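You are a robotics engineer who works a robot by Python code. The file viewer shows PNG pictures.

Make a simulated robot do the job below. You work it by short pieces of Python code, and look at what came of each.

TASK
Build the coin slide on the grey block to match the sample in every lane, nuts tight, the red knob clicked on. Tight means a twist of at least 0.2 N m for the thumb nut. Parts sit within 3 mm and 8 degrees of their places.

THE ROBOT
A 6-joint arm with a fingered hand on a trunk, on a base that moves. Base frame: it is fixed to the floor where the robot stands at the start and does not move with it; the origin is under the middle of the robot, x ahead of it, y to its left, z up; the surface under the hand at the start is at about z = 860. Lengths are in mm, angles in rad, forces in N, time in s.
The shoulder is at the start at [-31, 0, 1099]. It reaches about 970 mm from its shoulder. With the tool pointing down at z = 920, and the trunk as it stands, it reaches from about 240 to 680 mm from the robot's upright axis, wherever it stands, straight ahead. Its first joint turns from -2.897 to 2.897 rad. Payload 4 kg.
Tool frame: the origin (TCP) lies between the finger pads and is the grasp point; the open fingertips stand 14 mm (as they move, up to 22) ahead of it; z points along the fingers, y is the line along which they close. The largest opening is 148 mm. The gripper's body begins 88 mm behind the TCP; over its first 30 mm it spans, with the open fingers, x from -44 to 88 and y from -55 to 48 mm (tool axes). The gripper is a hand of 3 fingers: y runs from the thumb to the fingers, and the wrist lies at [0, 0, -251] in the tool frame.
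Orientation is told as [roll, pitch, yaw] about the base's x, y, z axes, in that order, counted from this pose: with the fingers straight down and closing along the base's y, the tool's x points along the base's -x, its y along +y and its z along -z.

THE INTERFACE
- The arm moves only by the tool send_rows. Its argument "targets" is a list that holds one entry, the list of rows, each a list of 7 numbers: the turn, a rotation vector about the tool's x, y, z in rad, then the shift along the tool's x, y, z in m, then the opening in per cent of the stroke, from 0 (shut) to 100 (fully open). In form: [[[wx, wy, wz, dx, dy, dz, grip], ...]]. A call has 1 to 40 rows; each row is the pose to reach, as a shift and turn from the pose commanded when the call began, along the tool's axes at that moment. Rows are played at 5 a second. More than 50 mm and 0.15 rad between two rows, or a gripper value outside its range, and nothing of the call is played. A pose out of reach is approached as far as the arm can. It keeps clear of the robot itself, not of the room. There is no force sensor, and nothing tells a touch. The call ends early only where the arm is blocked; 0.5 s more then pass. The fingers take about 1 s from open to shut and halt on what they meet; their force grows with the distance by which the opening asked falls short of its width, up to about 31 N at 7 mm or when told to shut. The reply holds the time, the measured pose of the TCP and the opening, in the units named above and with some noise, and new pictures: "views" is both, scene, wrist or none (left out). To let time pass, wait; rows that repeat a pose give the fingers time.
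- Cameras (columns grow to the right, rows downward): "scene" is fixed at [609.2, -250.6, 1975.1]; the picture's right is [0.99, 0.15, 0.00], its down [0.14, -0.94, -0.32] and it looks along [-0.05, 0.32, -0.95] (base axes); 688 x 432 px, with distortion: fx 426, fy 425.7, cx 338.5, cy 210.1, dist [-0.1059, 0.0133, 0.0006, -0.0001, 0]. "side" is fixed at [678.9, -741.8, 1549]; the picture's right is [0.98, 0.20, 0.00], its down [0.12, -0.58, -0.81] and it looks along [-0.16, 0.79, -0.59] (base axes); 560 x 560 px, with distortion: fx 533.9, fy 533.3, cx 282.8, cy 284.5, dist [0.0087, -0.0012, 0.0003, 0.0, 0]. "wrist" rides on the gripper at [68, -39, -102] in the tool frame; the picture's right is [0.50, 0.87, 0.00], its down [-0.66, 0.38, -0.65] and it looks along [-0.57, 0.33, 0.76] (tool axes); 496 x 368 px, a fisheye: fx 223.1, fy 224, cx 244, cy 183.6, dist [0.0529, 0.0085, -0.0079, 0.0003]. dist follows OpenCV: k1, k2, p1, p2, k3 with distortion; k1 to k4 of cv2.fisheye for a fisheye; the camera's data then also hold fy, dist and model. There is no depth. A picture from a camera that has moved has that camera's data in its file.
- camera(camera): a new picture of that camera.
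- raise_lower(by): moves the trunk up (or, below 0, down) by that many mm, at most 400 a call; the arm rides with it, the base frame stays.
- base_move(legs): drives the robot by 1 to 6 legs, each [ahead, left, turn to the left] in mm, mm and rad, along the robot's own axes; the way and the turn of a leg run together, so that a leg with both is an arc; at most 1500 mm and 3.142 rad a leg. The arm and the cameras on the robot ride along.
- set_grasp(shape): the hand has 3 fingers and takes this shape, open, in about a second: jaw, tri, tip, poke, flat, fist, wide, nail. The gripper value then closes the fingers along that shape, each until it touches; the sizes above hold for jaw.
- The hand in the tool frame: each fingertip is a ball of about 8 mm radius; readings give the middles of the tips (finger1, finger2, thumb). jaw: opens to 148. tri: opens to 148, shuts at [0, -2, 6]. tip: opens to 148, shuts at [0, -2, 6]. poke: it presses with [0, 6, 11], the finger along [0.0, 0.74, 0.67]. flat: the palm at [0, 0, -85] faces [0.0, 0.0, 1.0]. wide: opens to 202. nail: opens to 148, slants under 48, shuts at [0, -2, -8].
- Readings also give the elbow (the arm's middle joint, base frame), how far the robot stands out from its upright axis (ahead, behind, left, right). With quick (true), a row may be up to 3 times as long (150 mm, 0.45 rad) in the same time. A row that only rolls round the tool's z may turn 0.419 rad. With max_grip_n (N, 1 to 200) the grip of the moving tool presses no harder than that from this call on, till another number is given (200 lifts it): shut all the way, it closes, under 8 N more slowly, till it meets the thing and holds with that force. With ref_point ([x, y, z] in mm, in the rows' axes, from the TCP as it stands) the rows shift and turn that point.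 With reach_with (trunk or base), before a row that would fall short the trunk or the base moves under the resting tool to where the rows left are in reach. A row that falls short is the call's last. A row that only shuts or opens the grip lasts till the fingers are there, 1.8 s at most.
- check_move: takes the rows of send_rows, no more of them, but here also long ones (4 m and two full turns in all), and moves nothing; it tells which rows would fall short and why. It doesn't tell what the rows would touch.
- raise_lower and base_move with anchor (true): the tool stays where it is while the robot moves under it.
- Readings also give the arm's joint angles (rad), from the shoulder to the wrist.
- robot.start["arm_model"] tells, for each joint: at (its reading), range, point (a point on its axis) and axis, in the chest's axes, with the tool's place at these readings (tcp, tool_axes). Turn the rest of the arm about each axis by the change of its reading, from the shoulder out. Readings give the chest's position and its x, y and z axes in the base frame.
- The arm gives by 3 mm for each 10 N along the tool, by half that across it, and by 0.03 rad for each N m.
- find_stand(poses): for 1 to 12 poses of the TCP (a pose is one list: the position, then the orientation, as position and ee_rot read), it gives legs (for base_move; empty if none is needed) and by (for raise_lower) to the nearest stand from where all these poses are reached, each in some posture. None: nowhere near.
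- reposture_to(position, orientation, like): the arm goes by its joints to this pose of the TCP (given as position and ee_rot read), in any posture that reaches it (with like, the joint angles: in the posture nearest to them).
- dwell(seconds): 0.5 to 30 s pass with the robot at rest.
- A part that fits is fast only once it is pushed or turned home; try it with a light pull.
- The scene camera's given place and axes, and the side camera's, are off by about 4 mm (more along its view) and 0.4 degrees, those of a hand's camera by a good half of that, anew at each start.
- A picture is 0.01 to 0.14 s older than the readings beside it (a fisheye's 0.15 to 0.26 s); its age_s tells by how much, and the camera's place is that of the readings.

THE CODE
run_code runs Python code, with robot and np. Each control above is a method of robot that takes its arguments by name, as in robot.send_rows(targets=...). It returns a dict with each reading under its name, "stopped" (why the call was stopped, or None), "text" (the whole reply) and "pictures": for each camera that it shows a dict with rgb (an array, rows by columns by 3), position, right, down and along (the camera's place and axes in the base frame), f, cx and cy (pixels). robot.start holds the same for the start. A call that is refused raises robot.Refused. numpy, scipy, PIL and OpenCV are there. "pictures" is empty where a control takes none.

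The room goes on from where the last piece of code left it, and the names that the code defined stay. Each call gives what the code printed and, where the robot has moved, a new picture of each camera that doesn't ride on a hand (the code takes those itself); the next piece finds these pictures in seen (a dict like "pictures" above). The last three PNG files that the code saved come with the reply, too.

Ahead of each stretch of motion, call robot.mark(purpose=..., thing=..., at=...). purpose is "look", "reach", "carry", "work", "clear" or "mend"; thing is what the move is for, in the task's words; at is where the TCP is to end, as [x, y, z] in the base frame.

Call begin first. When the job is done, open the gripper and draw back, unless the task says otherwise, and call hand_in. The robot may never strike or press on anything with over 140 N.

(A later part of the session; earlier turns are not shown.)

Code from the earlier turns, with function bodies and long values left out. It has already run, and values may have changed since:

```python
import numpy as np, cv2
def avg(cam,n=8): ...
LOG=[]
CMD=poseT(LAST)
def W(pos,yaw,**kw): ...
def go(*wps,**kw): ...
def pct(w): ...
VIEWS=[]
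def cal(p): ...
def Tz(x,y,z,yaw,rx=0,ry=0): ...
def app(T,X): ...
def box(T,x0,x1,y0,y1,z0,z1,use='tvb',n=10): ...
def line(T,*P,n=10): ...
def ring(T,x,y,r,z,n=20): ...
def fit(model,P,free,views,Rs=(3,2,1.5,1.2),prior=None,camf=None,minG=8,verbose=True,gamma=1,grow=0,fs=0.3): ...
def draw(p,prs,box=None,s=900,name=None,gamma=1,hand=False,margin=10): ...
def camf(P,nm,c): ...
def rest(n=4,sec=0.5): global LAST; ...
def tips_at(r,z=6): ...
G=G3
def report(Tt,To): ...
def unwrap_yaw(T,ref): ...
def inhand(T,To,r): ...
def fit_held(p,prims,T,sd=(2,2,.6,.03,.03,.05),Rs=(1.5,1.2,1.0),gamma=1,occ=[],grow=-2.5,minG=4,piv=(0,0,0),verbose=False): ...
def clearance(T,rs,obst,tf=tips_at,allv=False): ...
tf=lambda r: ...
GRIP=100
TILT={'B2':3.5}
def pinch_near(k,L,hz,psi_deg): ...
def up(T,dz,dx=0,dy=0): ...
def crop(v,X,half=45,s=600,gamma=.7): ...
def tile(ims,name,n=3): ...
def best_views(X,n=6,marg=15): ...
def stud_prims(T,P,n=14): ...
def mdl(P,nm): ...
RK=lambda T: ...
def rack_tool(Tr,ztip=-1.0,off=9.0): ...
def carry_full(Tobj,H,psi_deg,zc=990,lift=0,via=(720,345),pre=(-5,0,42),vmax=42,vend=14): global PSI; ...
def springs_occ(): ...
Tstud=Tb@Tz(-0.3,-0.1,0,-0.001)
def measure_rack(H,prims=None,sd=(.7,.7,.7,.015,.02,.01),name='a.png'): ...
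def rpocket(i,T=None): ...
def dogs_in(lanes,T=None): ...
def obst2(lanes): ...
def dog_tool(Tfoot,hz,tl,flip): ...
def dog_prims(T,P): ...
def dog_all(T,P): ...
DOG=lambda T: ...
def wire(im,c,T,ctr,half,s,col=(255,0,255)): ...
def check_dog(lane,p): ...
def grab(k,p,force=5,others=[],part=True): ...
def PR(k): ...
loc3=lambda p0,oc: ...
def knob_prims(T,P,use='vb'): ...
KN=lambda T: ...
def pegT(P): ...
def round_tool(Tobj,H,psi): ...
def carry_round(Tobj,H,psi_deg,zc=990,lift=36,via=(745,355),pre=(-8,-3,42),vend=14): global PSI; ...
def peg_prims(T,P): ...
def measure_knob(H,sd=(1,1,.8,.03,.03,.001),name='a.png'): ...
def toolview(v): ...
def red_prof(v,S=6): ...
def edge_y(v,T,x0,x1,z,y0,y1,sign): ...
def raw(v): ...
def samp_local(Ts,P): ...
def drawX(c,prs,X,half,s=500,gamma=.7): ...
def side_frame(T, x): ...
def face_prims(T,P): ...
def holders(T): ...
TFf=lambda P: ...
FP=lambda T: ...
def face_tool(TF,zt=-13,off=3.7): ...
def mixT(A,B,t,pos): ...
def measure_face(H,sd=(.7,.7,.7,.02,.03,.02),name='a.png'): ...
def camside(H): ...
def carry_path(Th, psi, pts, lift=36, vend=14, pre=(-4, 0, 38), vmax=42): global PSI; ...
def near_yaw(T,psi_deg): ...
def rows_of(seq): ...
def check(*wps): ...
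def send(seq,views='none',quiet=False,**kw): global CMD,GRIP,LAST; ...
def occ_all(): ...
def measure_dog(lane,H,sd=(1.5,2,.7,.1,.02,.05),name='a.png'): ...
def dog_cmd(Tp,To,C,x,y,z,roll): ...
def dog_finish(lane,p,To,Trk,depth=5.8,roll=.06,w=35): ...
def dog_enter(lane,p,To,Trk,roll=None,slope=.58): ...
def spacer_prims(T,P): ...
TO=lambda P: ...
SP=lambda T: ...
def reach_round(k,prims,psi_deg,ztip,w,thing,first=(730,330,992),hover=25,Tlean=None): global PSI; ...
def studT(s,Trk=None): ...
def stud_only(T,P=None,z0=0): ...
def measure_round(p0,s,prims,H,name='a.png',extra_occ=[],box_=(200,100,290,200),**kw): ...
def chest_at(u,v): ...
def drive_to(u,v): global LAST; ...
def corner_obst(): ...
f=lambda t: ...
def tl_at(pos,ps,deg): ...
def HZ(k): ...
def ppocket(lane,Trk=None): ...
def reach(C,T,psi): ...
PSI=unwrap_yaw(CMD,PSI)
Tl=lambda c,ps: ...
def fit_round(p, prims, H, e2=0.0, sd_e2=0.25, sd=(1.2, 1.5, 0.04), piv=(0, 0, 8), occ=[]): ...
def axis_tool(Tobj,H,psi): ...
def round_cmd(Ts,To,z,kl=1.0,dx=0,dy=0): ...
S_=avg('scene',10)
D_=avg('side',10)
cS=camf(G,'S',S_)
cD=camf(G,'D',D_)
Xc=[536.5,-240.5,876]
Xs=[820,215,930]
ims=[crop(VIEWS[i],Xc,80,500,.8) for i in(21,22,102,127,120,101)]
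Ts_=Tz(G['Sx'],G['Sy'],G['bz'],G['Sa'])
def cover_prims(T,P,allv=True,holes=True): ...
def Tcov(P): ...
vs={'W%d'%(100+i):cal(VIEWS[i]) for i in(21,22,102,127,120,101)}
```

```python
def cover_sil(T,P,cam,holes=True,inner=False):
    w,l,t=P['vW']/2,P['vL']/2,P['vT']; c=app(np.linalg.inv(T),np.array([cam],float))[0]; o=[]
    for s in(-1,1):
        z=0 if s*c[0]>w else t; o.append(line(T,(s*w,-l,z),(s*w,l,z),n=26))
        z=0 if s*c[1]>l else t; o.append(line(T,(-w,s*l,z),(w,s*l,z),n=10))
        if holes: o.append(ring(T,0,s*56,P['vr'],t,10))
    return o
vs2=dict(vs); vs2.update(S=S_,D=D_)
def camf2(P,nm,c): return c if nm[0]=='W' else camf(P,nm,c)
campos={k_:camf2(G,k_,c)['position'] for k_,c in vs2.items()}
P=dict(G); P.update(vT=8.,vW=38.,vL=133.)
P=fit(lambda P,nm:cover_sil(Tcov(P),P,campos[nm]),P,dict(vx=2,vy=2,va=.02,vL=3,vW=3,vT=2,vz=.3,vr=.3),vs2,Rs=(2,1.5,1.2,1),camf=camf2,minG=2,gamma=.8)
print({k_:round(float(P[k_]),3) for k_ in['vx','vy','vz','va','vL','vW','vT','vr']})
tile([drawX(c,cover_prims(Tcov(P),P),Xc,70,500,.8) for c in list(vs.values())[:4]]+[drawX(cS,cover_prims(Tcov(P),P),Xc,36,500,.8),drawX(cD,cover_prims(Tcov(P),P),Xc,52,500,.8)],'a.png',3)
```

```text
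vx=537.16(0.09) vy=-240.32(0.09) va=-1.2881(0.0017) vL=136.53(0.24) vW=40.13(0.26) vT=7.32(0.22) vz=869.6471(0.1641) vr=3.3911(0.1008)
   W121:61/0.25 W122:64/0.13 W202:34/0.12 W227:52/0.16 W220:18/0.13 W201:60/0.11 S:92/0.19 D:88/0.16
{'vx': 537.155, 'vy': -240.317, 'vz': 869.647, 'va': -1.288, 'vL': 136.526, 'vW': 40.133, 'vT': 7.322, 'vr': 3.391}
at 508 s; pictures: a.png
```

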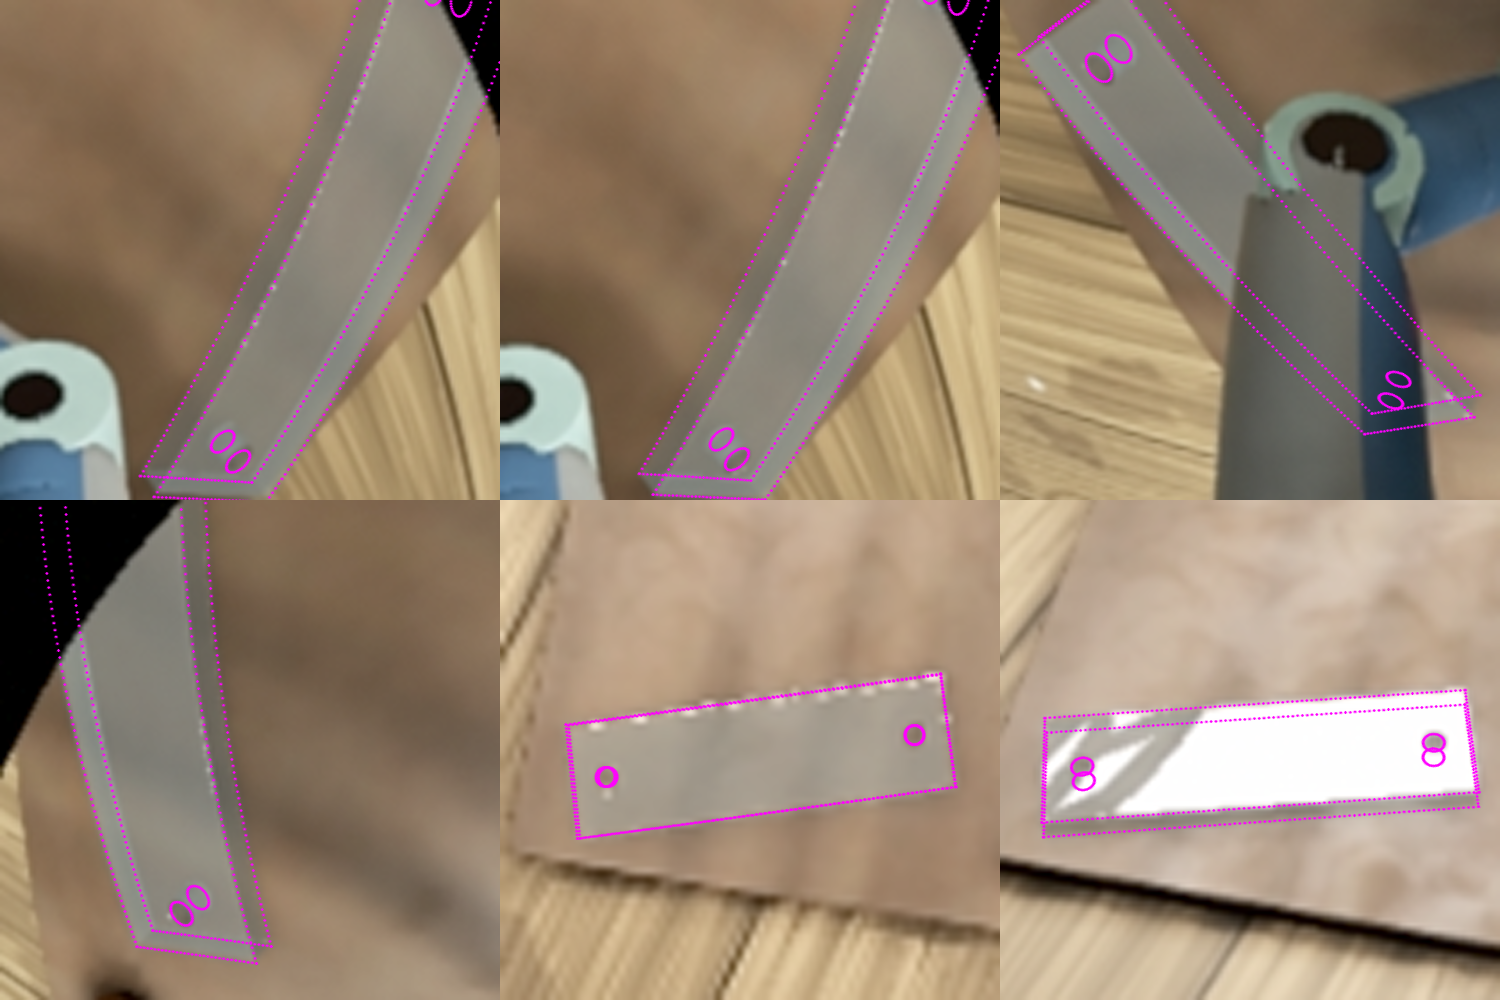

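```python
G.update({k_:P[k_] for k_ in['vx','vy','va','vr']}); G.update(vL=136.2,vW=40.,vT=7.6,vz=869.6,vr=3.5)
Tc=Tcov(G); Tg,psi=rack_tool(Tc,ztip=8.3,off=9.3); print(np.degrees(psi),Tg[:3,3])
y0=unwrap_yaw(CMD,PSI); f=lambda t:y0+(psi-y0)*t
wp=[W([735,330,998],f(.18),b=70,g=pct(70)),W([575,-160,975],f(.92),b=60),dict(T=up(Tg,50),b=18),dict(T=up(Tg,24),v=16)]
check(*wp); robot.mark(purpose='reach',thing='clear cover',at=Tg[:3,3].tolist()); go(*wp,quiet=True); PSI=psi
p=rest(); cam=cal(p)['position']
CV=lambda T:cover_sil(T,G,cam)
To=fit_held(p,CV,Tc,sd=(1.5,1.5,.6,.001,.001,.01),gamma=.8,grow=0,minG=2); report(Tc,To)
draw(cal(p),cover_prims(To,G),(80,0,400,260),1200,'a.png',gamma=.8)
```

```text
-163.8041092240648 [ 539.75 -249.25  883.9 ]
rest pos [ 539.3  -250.06  908.29] rot [    0.63     2.2  -2858.35] dev [-0.45 -0.81  0.39] [ 0.  -2.3  0.6] w 69.3 [[37.0, 21.1, 5.6], [-36.6, 21.3, 6.1], [0.0, -42.8, 6.4]]
part in target frame [ 0.27  0.36 -0.45] roll,pitch,yaw mrad [-0. -0.  0.]
at 513 s; pictures: scene, side, a.png
```

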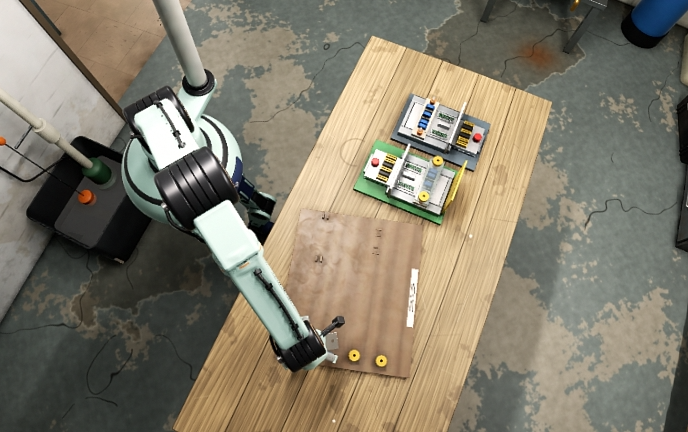

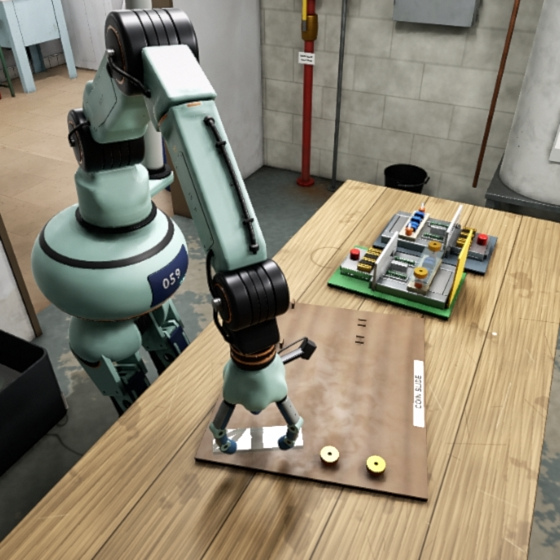

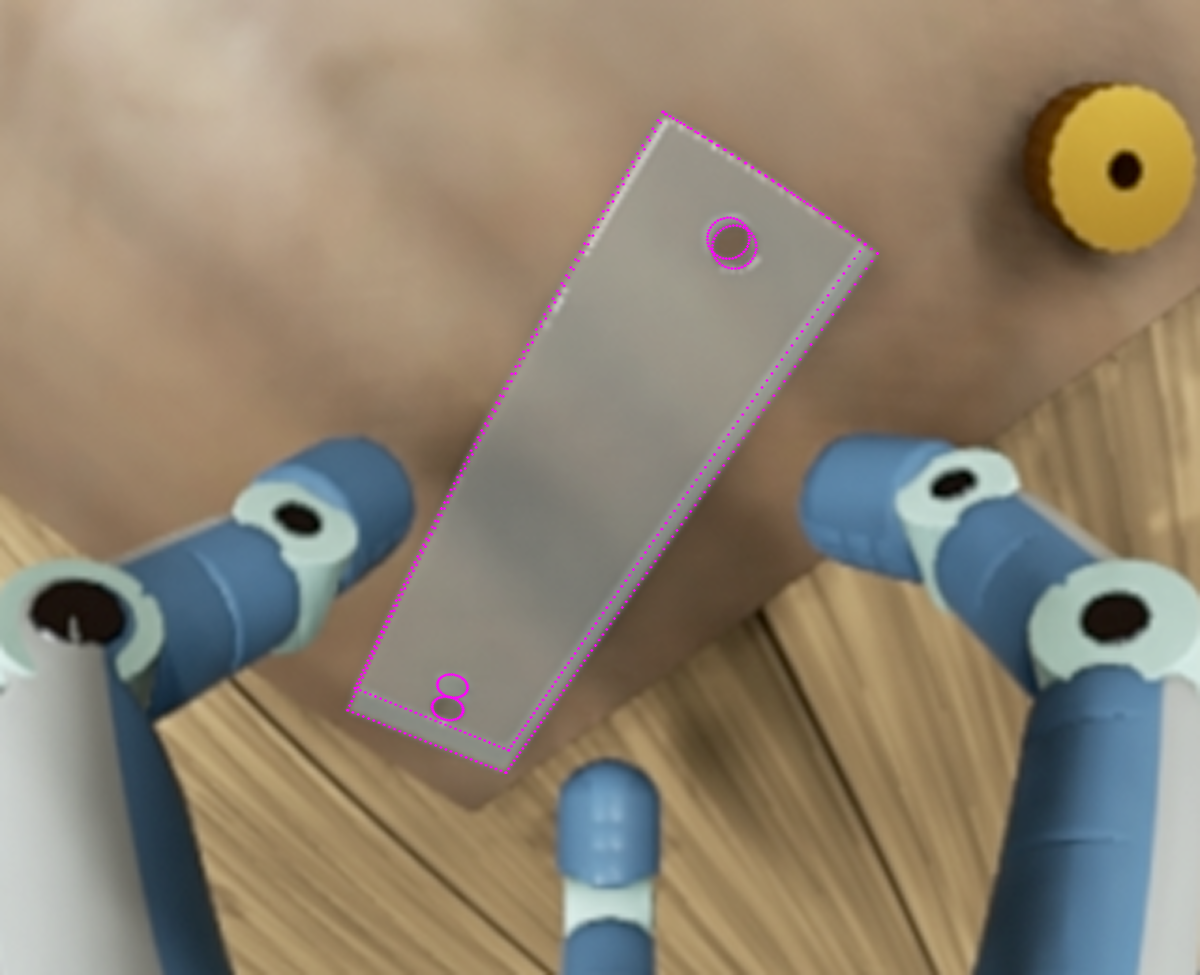

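```python
W_nutB=p
Tc=To.copy(); Tc[2,3]=869.4; Tg,psi=rack_tool(Tc,ztip=7.7,off=9.3)
T1=Tg.copy(); T1[:2,3]-=.5*(p['T'][:2,3]-p['cmd'][:2,3])
go(dict(T=up(T1,10),v=8,b=4),dict(T=T1,v=3),quiet=True)
q=rest(); cam=cal(q)['position']; To=fit_held(q,CV,Tc,sd=(1.5,1.5,.8,.001,.001,.01),gamma=.8,grow=0,minG=2); report(Tc,To); inhand(q['T'],To,q['r'])
draw(cal(q),cover_prims(To,G),(80,0,400,260),1200,'a.png',gamma=.8)
```

```text
rest pos [ 540.71 -250.34  884.25] rot [    2.04     0.9  -2858.96] dev [ 0.3  -1.34  1.15] [-1.7 -1.4 -0.3] w 69.3 [[37.0, 21.1, 5.6], [-36.6, 21.3, 6.1], [0.0, -42.8, 6.4]]
part in target frame [ 0.65 -0.22  0.06] roll,pitch,yaw mrad [-0. -0. -1.]
tips in part frame F1,F2,T [[30.8, 37.5, 9.3], [31.0, -36.1, 8.7], [-33.1, 0.5, 8.3]]
at 515 s; pictures: scene, side, a.png
```

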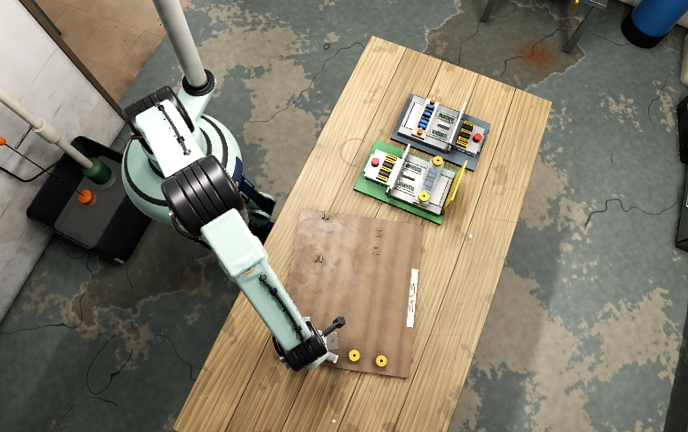

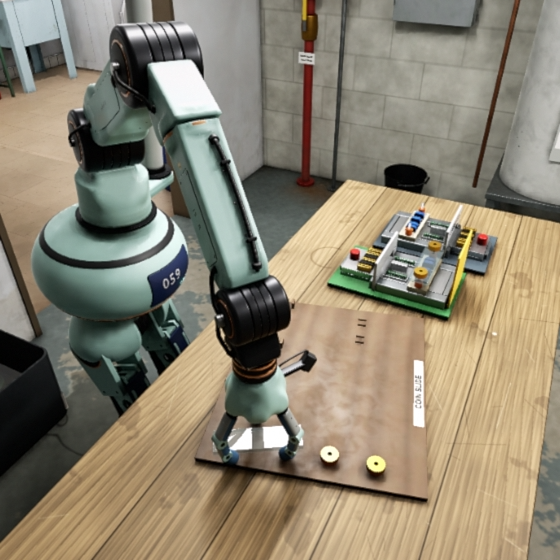

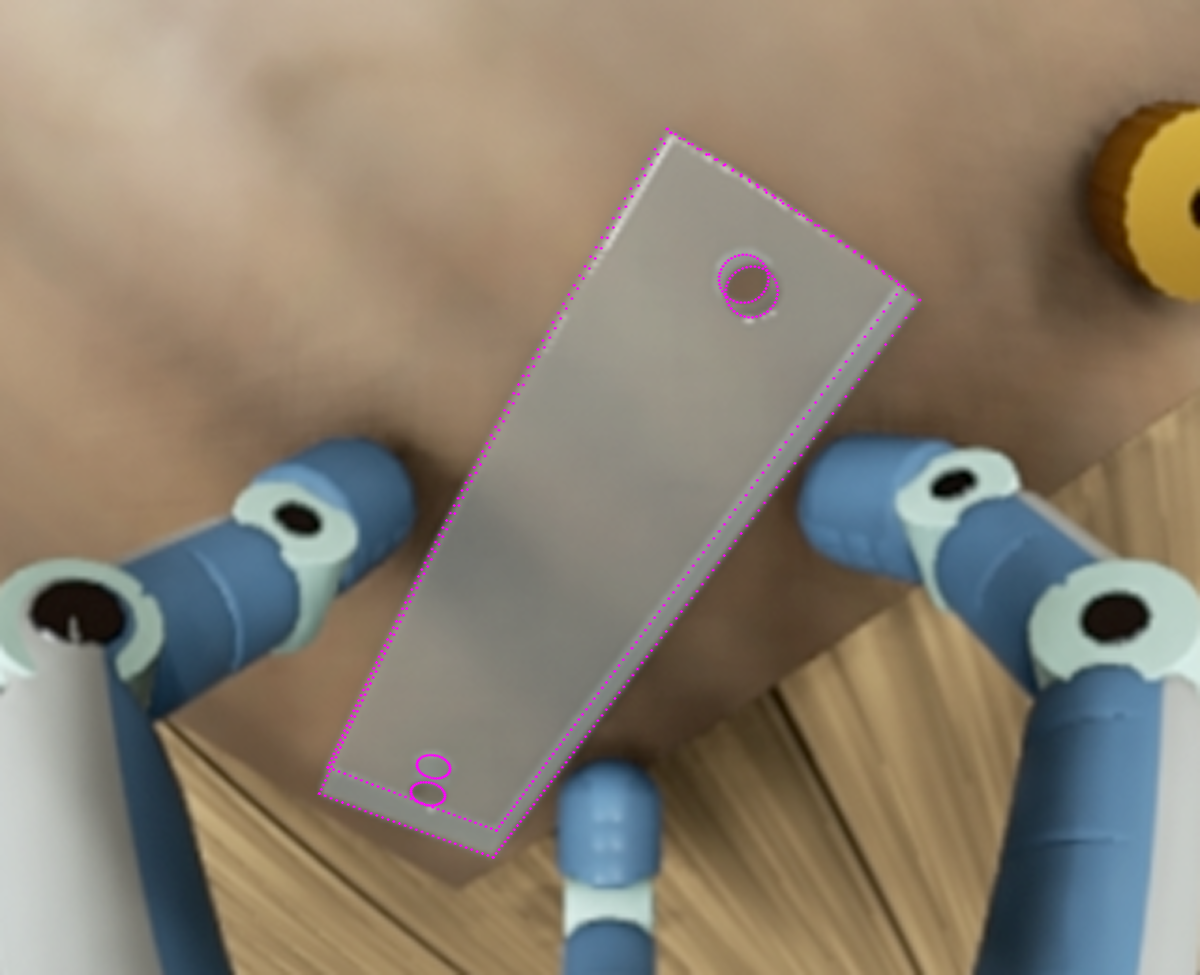

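```python
T1=up(CMD,-1.1)
send([(T1,GRIP),(T1,pct(51))],max_grip_n=6)
Hc=np.linalg.inv(q['T'])@To
q2=rest(); cam=cal(q2)['position']; To2=fit_held(q2,CV,To,sd=(1.5,1.5,.8,.01,.02,.02),gamma=.8,grow=0,minG=2); report(To,To2); inhand(q2['T'],To2,q2['r'])
draw(cal(q2),cover_prims(To2,G),(80,0,400,260),1200,'a.png',gamma=.8)
```

```text
t 516.7 pos [539.4, -249.9, 883.3] dev [-1.  -0.9  1.3] w 52.9 tips [[26.0, 16.7, 5.2], [-26.6, 17.8, 5.4], [-0.6, -34.1, 5.3]]
rest pos [ 540.13 -249.65  883.06] rot [    1.28     2.9  -2858.53] dev [-0.28 -0.65  1.06] [-0.4 -3.1  0.1] w 52.8 [[26.0, 16.7, 5.2], [-25.0, 17.9, 5.2], [-0.5, -34.8, 5.3]]
part in target frame [ 0.65 -0.61 -0.14] roll,pitch,yaw mrad [-1. -4.  1.]
tips in part frame F1,F2,T [[25.0, 26.7, 8.6], [26.2, -24.3, 8.4], [-26.5, 0.2, 8.5]]
at 517 s; pictures: scene, side, a.png
```

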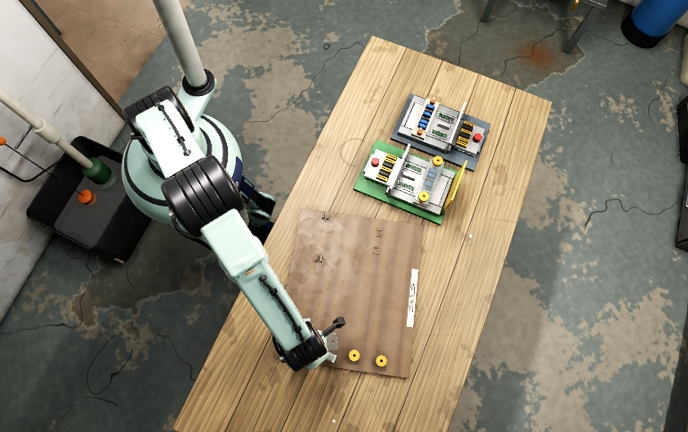

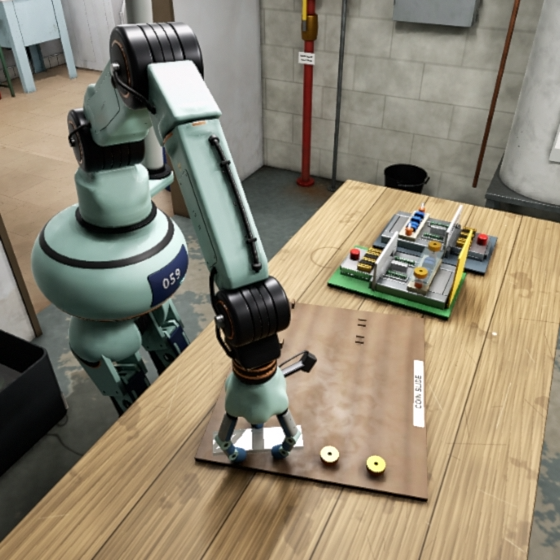

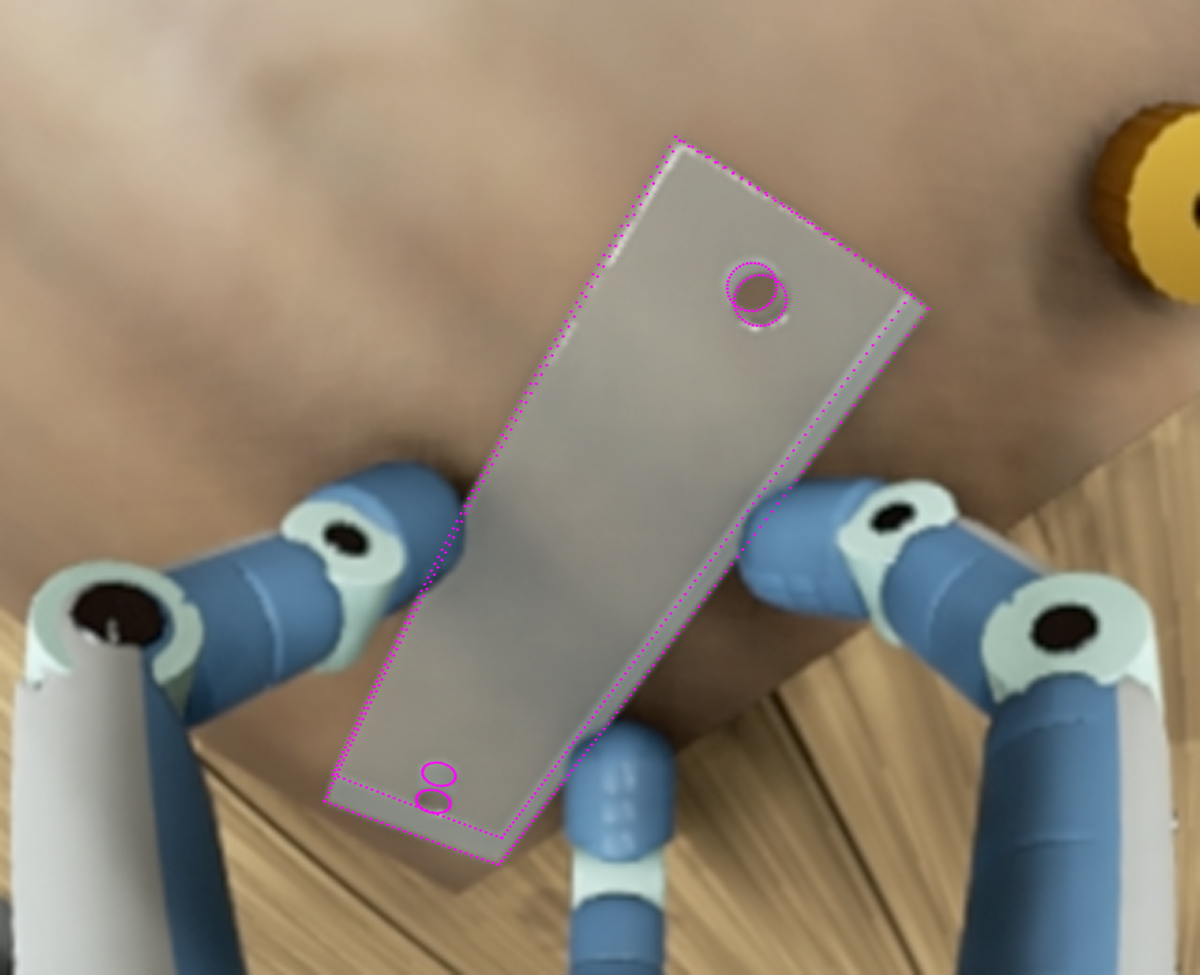

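```python
H=np.linalg.inv(q2['T'])@To2
Th=Tstud@Tz(0,0,50,0)@np.linalg.inv(H)
robot.mark(purpose='carry',thing='clear cover',at=(Th[:3,3]-[0,0,24]).tolist())
go(dict(T=up(CMD,8),v=4,b=3),dict(T=up(CMD,20),v=8),quiet=True)
q3=rest(); cam=cal(q3)['position']; To3=fit_held(q3,CV,q3['T']@H,sd=(1.5,1.5,1.5,.02,.04,.02),gamma=.8,grow=0,minG=2); report(q3['T']@H,To3); inhand(q3['T'],To3,q3['r'])
draw(cal(q3),cover_prims(To3,G),(80,0,400,260),1200,'a.png',gamma=.8)
```

```text
rest pos [ 539.06 -250.02  902.89] rot [    1.3      1.92 -2858.95] dev [-1.34 -1.02  0.89] [-0.7 -2.2 -0.3] w 51.1 [[29.1, 18.0, 5.5], [-29.0, 16.6, 6.0], [0.4, -33.4, 6.4]]
part in target frame [-0.9   0.7   1.08] roll,pitch,yaw mrad [-7. 16. 15.]
tips in part frame F1,F2,T [[27.5, 28.6, 7.8], [25.2, -29.4, 6.7], [-24.3, 0.8, 6.0]]
at 519 s; pictures: scene, side, a.png
```

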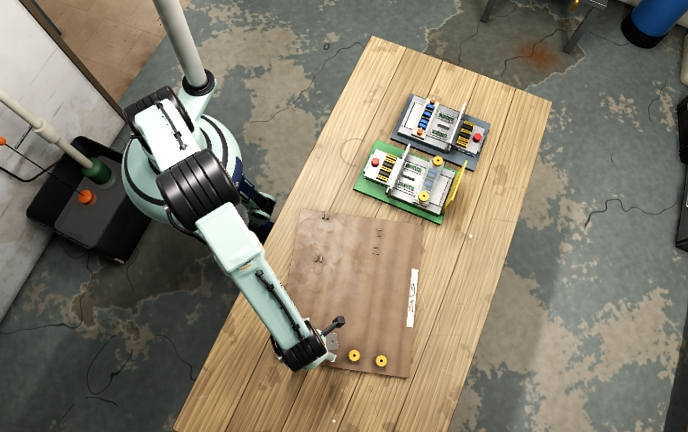

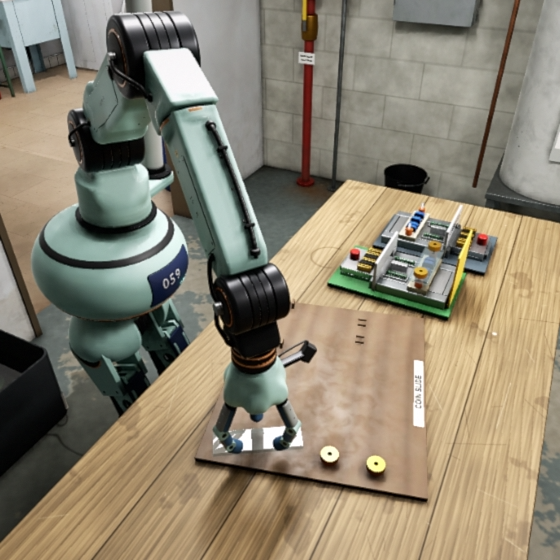

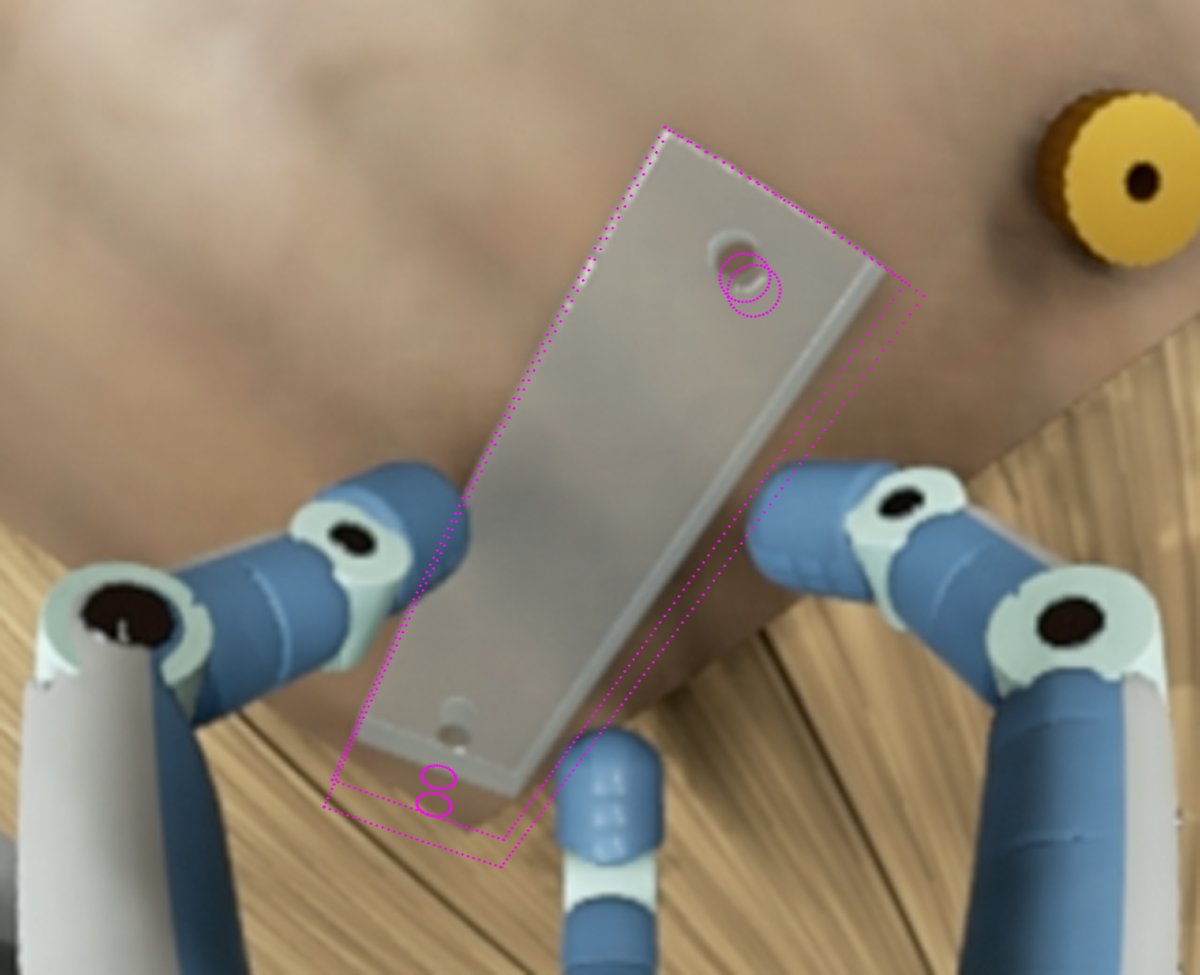

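```python
print(len(LOG))
for r_ in LOG:
    if r_.get('shape')=='nail': print(r_['clock'],r_['position'],r_['ee_rot'],r_['gripper_width'],r_['fingertips'])
print()
for r_ in LOG:
    if r_.get('shape')!='nail' and r_['position'][2]<886.5: print(r_['clock'],r_['position'],r_['ee_rot'],r_['gripper_width'],r_['fingertips'])
print([ (i,v['r']['shape']) for i,v in enumerate(VIEWS) if 'r' in v and v['r'].get('shape')!='jaw'])
```

```text
206
124.7 [876.8, 362.8, 935.1] [0.002, 0.0, -0.274] 55.4 [[28.0, 15.4, -6.5], [-28.4, 15.6, -6.7], [-0.2, -36.5, -0.4]]
127.8 [875.6, 364.2, 893.6] [0.351, 0.002, -0.272] 48.1 [[26.7, 15.3, -7.6], [-26.8, 15.9, -7.9], [0.3, -31.4, -8.4]]
129.2 [875.9, 365.0, 893.1] [0.352, 0.004, -0.272] 48.1 [[26.4, 15.3, -7.4], [-26.8, 15.9, -7.9], [0.3, -31.4, -8.4]]
130.7 [876.1, 365.4, 892.6] [0.351, 0.002, -0.274] 33.0 [[22.2, 12.5, -7.5], [-22.0, 12.1, -8.3], [-0.1, -24.1, -7.4]]
132.8 [876.1, 364.7, 892.0] [0.351, 0.002, -0.272] 31.9 [[21.0, 10.4, -8.1], [-21.0, 11.0, -7.3], [0.5, -20.7, -10.2]]
134.5 [878.5, 370.5, 923.1] [0.351, 0.002, -0.272] 31.3 [[21.3, 9.8, -8.3], [-20.4, 10.4, -9.8], [0.5, -20.7, -10.2]]
141.5 [717.9, 440.5, 925.7] [-1.388, 0.011, 1.274] 31.2 [[21.3, 9.8, -8.3], [-20.4, 10.4, -9.8], [0.5, -20.7, -10.2]]
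143.7 [717.5, 439.5, 917.9] [-1.334, 0.037, 1.27] 30.8 [[21.3, 9.8, -8.3], [-21.5, 8.1, -9.5], [0.5, -20.7, -10.2]]
145.3 [715.9, 438.9, 918.2] [-1.332, 0.036, 1.27] 46.9 [[26.5, 15.2, -7.6], [-26.3, 14.1, -9.6], [0.3, -30.0, -8.0]]
146.9 [688.2, 448.0, 929.3] [-1.332, 0.037, 1.269] 47.0 [[26.5, 15.2, -7.6], [-26.5, 15.3, -7.7], [0.3, -30.0, -8.0]]
152.3 [730.3, 437.5, 976.1] [-0.004, -0.001, -0.836] 47.0 [[26.5, 15.2, -7.6], [-26.5, 15.3, -7.7], [0.3, -30.0, -8.0]]

98.5 [670.4, -28.1, 885.8] [-0.004, -0.001, -0.883] 45.5 [[27.2, 16.9, 5.8], [-26.9, 15.1, 6.4], [-0.5, -31.1, 5.8]]
99.6 [670.5, -28.2, 886.1] [-0.004, -0.001, -0.883] 31.8 [[22.1, 13.5, 6.8], [-16.9, 8.7, 5.0], [-0.2, -26.6, 5.7]]
262.5 [750.0, 10.9, 884.3] [0.004, 0.0, -1.601] 72.3 [[38.0, 22.1, 5.7], [-37.7, 22.6, 6.8], [0.0, -43.7, 6.5]]
264.7 [748.1, 14.2, 882.8] [0.004, 0.0, -1.601] 52.7 [[26.5, 16.9, 5.3], [-26.6, 16.7, 4.9], [-0.2, -34.7, 5.4]]
488.7 [774.6, -203.3, 885.8] [0.041, -0.073, -1.322] 29.6 [[19.4, 10.8, 6.2], [-20.2, 10.9, 5.8], [0.6, -23.3, 6.4]]
490.6 [774.6, -203.3, 885.7] [0.041, -0.073, -1.322] 11.4 [[13.4, 6.8, 5.9], [-11.7, 7.2, 6.1], [-0.4, -12.8, 6.1]]
514.8 [540.6, -250.8, 884.0] [0.001, 0.002, -2.858] 69.3 [[37.0, 21.1, 5.6], [-36.6, 21.3, 6.1], [0.0, -42.8, 6.4]]
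516.7 [539.4, -249.9, 883.3] [0.001, 0.002, -2.858] 52.9 [[26.0, 16.7, 5.2], [-26.6, 17.8, 5.4], [-0.6, -34.1, 5.3]]
[(36, 'nail'), (37, 'nail'), (38, 'nail'), (39, 'nail'), (40, 'nail'), (41, 'nail'), (42, 'nail')]
at 519 s; pictures: none, as the robot has not moved
```

```python
To=fit_held(q3,CV,To2,sd=(1.5,1.5,.6,.001,.001,.02),gamma=.8,grow=0,minG=2); report(To2,To)
Tc=To.copy(); Tc[2,3]=869.4; Tc=Tz(Tc[0,3],Tc[1,3],869.4,np.arctan2(Tc[1,0],Tc[0,0]))
Tg,psi=rack_tool(Tc,ztip=8,off=9.0); T1=Tg.copy(); T1[:2,3]-=.7*(q3['T'][:2,3]-q3['cmd'][:2,3]); T1[2,3]=878.3
robot.mark(purpose='mend',thing='clear cover',at=[T1[0,3],T1[1,3],881.])
go(dict(T=up(T1,16),v=4,b=3,g=pct(65)),dict(T=up(T1,5),v=4,b=1),dict(T=T1,v=2),quiet=True)
q=rest(); cam=cal(q)['position']; To=fit_held(q,CV,Tc,sd=(1.5,1.5,.8,.001,.001,.01),gamma=.8,grow=0,minG=2); report(Tc,To); inhand(q['T'],To,q['r'])
draw(cal(q),cover_prims(To,G),(80,0,400,260),1200,'a.png',gamma=.8)
```

```text
part in target frame [ 0.7  -0.82  0.2 ] roll,pitch,yaw mrad [-0. -0. 17.]
rest pos [ 540.16 -250.57  884.07] rot [    6.96     3.08 -2840.95] dev [0.   0.17 5.77] [-5.7 -5.  -0.3] w 64.8 [[34.8, 19.7, 5.7], [-34.7, 19.2, 5.9], [-0.3, -41.2, 5.9]]
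part in target frame [0.08 0.81 0.53] roll,pitch,yaw mrad [ 0. -0.  1.]
tips in part frame F1,F2,T [[28.1, 35.1, 8.7], [27.6, -34.4, 8.3], [-32.8, 0.1, 8.0]]
at 522 s; pictures: scene, side, a.png
```

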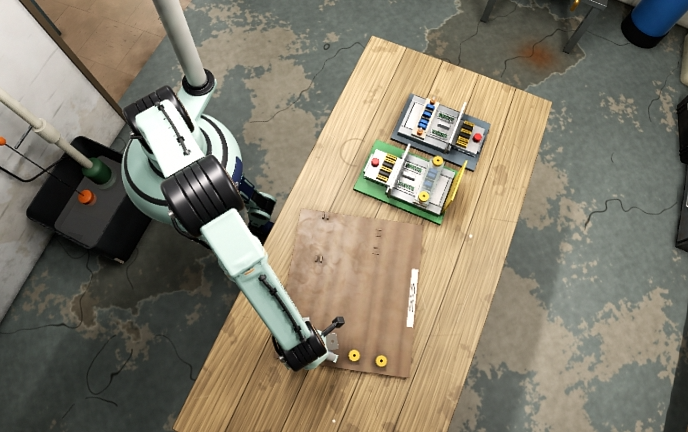

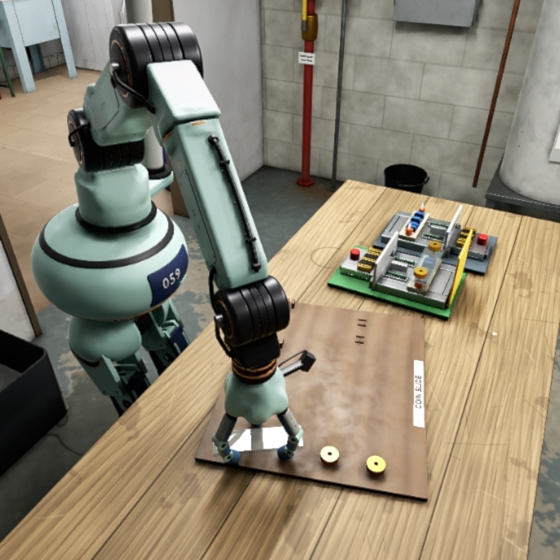

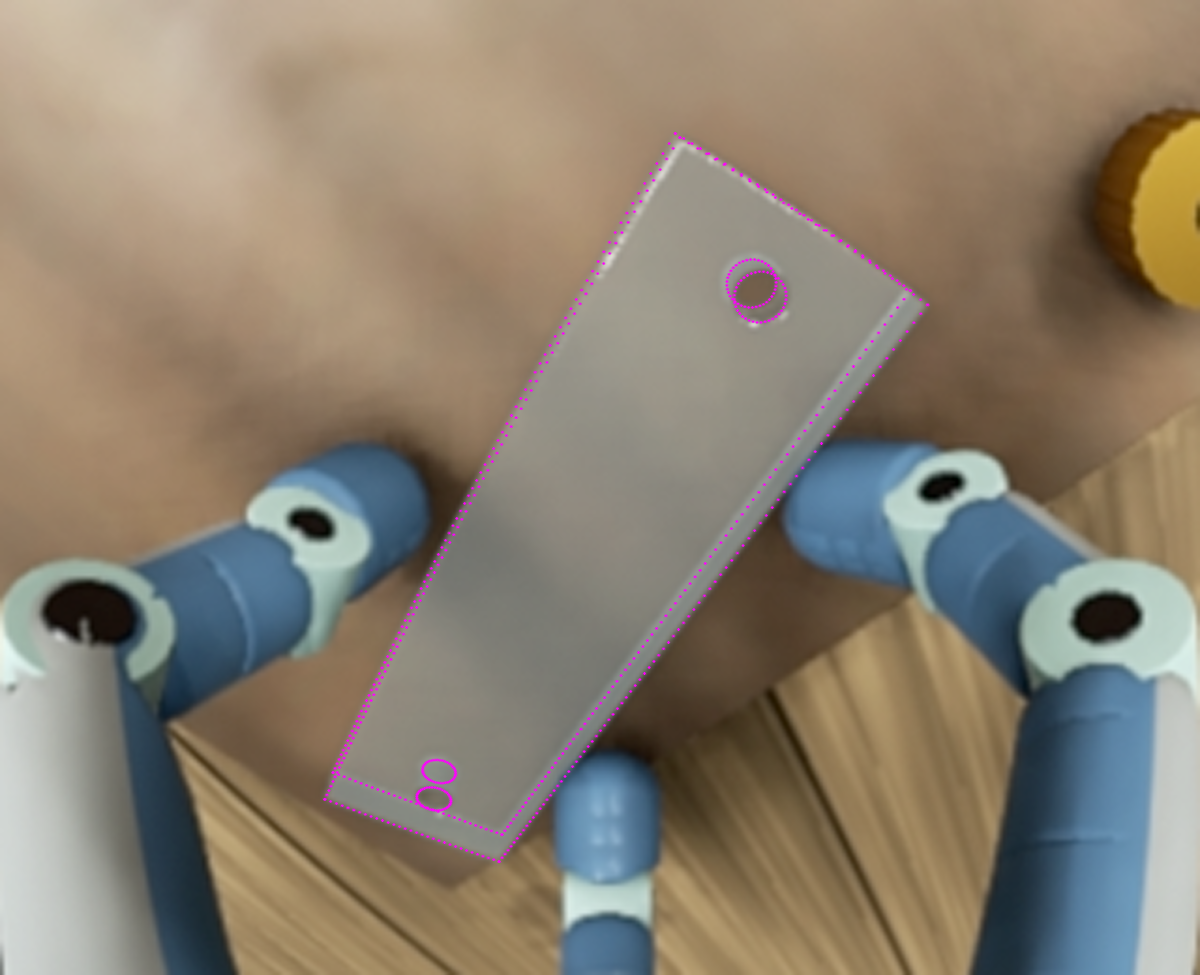

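```python
T1=up(CMD,2.0)
send([(T1,pct(42))],max_grip_n=14)
q2=rest(); cam=cal(q2)['position']; To2=fit_held(q2,CV,To,sd=(1.5,1.5,.8,.01,.03,.02),gamma=.8,grow=0,minG=2); report(To,To2); inhand(q2['T'],To2,q2['r'])
draw(cal(q2),cover_prims(To2,G),(130,20,350,250),1200,'a.png',gamma=.8,hand=True)
```

```text
t 522.8 pos [539.6, -252.5, 882.5] dev [-0.56 -1.76  2.2 ] w 51.7 tips [[19.0, 15.2, 1.8], [-19.1, 14.7, 1.7], [-0.5, -35.1, 4.7]]
rest pos [ 539.45 -251.4   883.75] rot [    4.18     1.41 -2840.77] dev [-0.71 -0.66  3.45] [-3.6 -2.6 -0.1] w 49.0 [[16.4, 15.6, 1.0], [-17.5, 15.2, 2.1], [-0.5, -35.1, 4.7]]
part in target frame [-0.2  -0.55 -0.69] roll,pitch,yaw mrad [-8. -5. -3.]
tips in part frame F1,F2,T [[24.8, 16.3, 13.6], [24.5, -17.6, 12.2], [-25.9, -0.6, 9.8]]
at 523 s; pictures: scene, side, a.png
```

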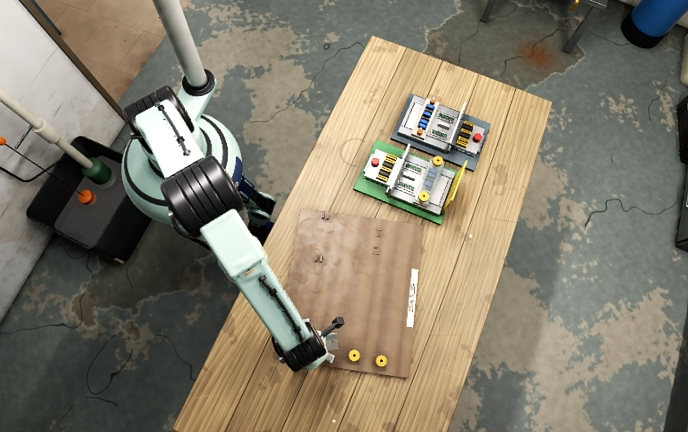

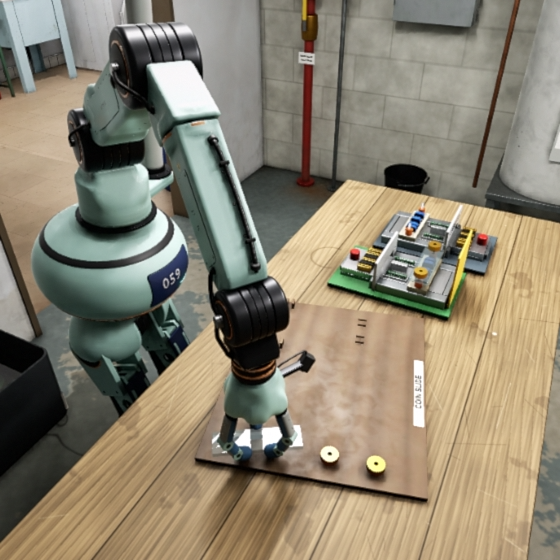

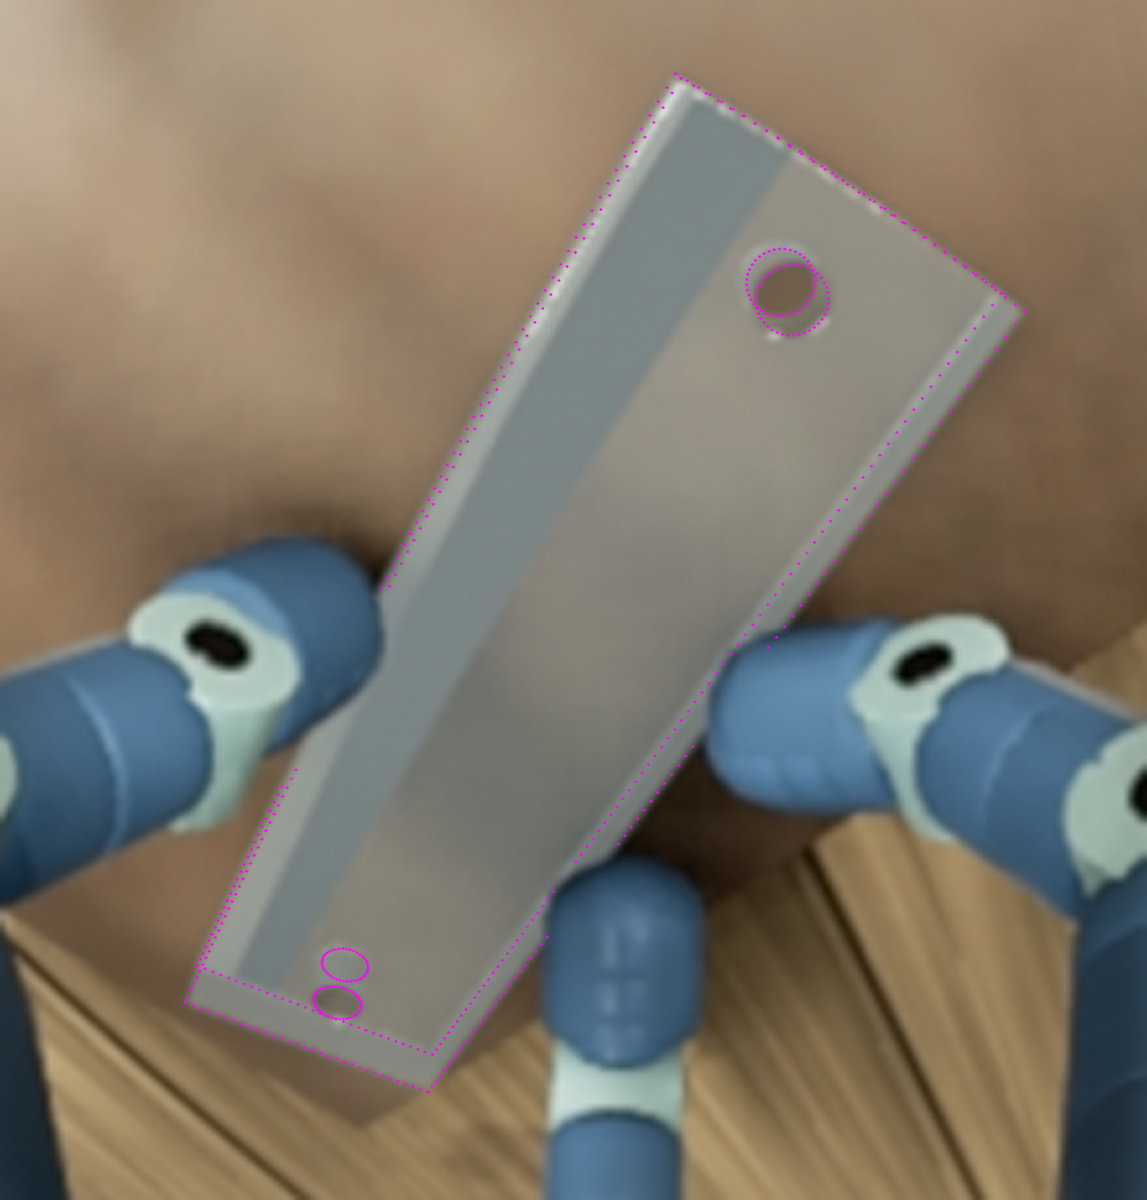

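```python
a=np.arctan2(To2[1,0],To2[0,0]); G.update(Vx=To2[0,3],Vy=To2[1,3],Va=a,Vz=869.4); TILT['V']=-12.5
Tg,psi,rc=pinch_near('V',40,9.0,-193); print(np.degrees(psi),rc,Tg[:3,3])
obc={'cover':[box(Tz(G['Vx'],G['Vy'],869.4,a),-20,20,-68,68,0,8)]}; obc.update({k_:v for k_,v in corner_obst().items()})
print(clearance(Tg,[rc+4.5],obc,allv=True)); print(app(np.linalg.inv(Tz(G['Vx'],G['Vy'],869.4,a))@Tg,tips_at(rc+4.5)),app(np.linalg.inv(Tz(G['Vx'],G['Vy'],869.4,a))@Tg,tips_at(rc-6.5)))
robot.mark(purpose='mend',thing='clear cover',at=Tg[:3,3].tolist())
send([(up(CMD,3.5),pct(66))],quiet=True)
wp=[dict(T=up(CMD,18),v=8,b=5),dict(T=up(Tg,13),v=10,g=pct(2*(rc+4.5)-16))]; check(*wp); go(*wp,quiet=True); PSI=psi
p=rest(); cam=cal(p)['position']; Tc=Tz(G['Vx'],G['Vy'],869.5,a)
To=fit_held(p,CV,Tc,sd=(1.5,1.5,.6,.001,.001,.02),gamma=.8,grow=0,minG=2); report(Tc,To); inhand(p['T'],To,p['r'])
draw(cal(p),cover_prims(To,G),(110,10,390,260),1200,'a.png',gamma=.8)
```

```text
-192.8842846461505 32.33256351039261 [ 522.27 -247.12  887.91]
[(-1.0, 'mat', 'T', 0, 36.8), (2.4, 'cover', 'F1', 0, 36.8), (66.4, 'n1', 'F1', 14, 36.8), (104.3, 'n2', 'palm', 3, 36.8)]
[[ 31.9    1.51   8.66]
 [  0.   -52.42  20.62]
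 [-31.9    1.51   8.66]] [[ 22.37  -3.86   9.86]
 [  0.   -41.69  18.24]
 [-22.37  -3.86   9.85]]
rest pos [ 521.76 -247.45  900.01] rot [ 111.36 -188.62 2910.41] dev [-0.51 -0.33 -0.89] [-0.9  0.3  4.3] w 57.4 [[30.2, 18.4, 5.9], [-30.8, 18.0, 5.3], [0.2, -36.9, 6.3]]
part in target frame [-0.08 -0.16 -0.34] roll,pitch,yaw mrad [-0. -0.  2.]
tips in part frame F1,F2,T [[31.2, -0.3, 21.4], [0.5, -51.6, 33.4], [-31.7, 1.1, 20.6]]
at 527 s; pictures: scene, side, a.png
```

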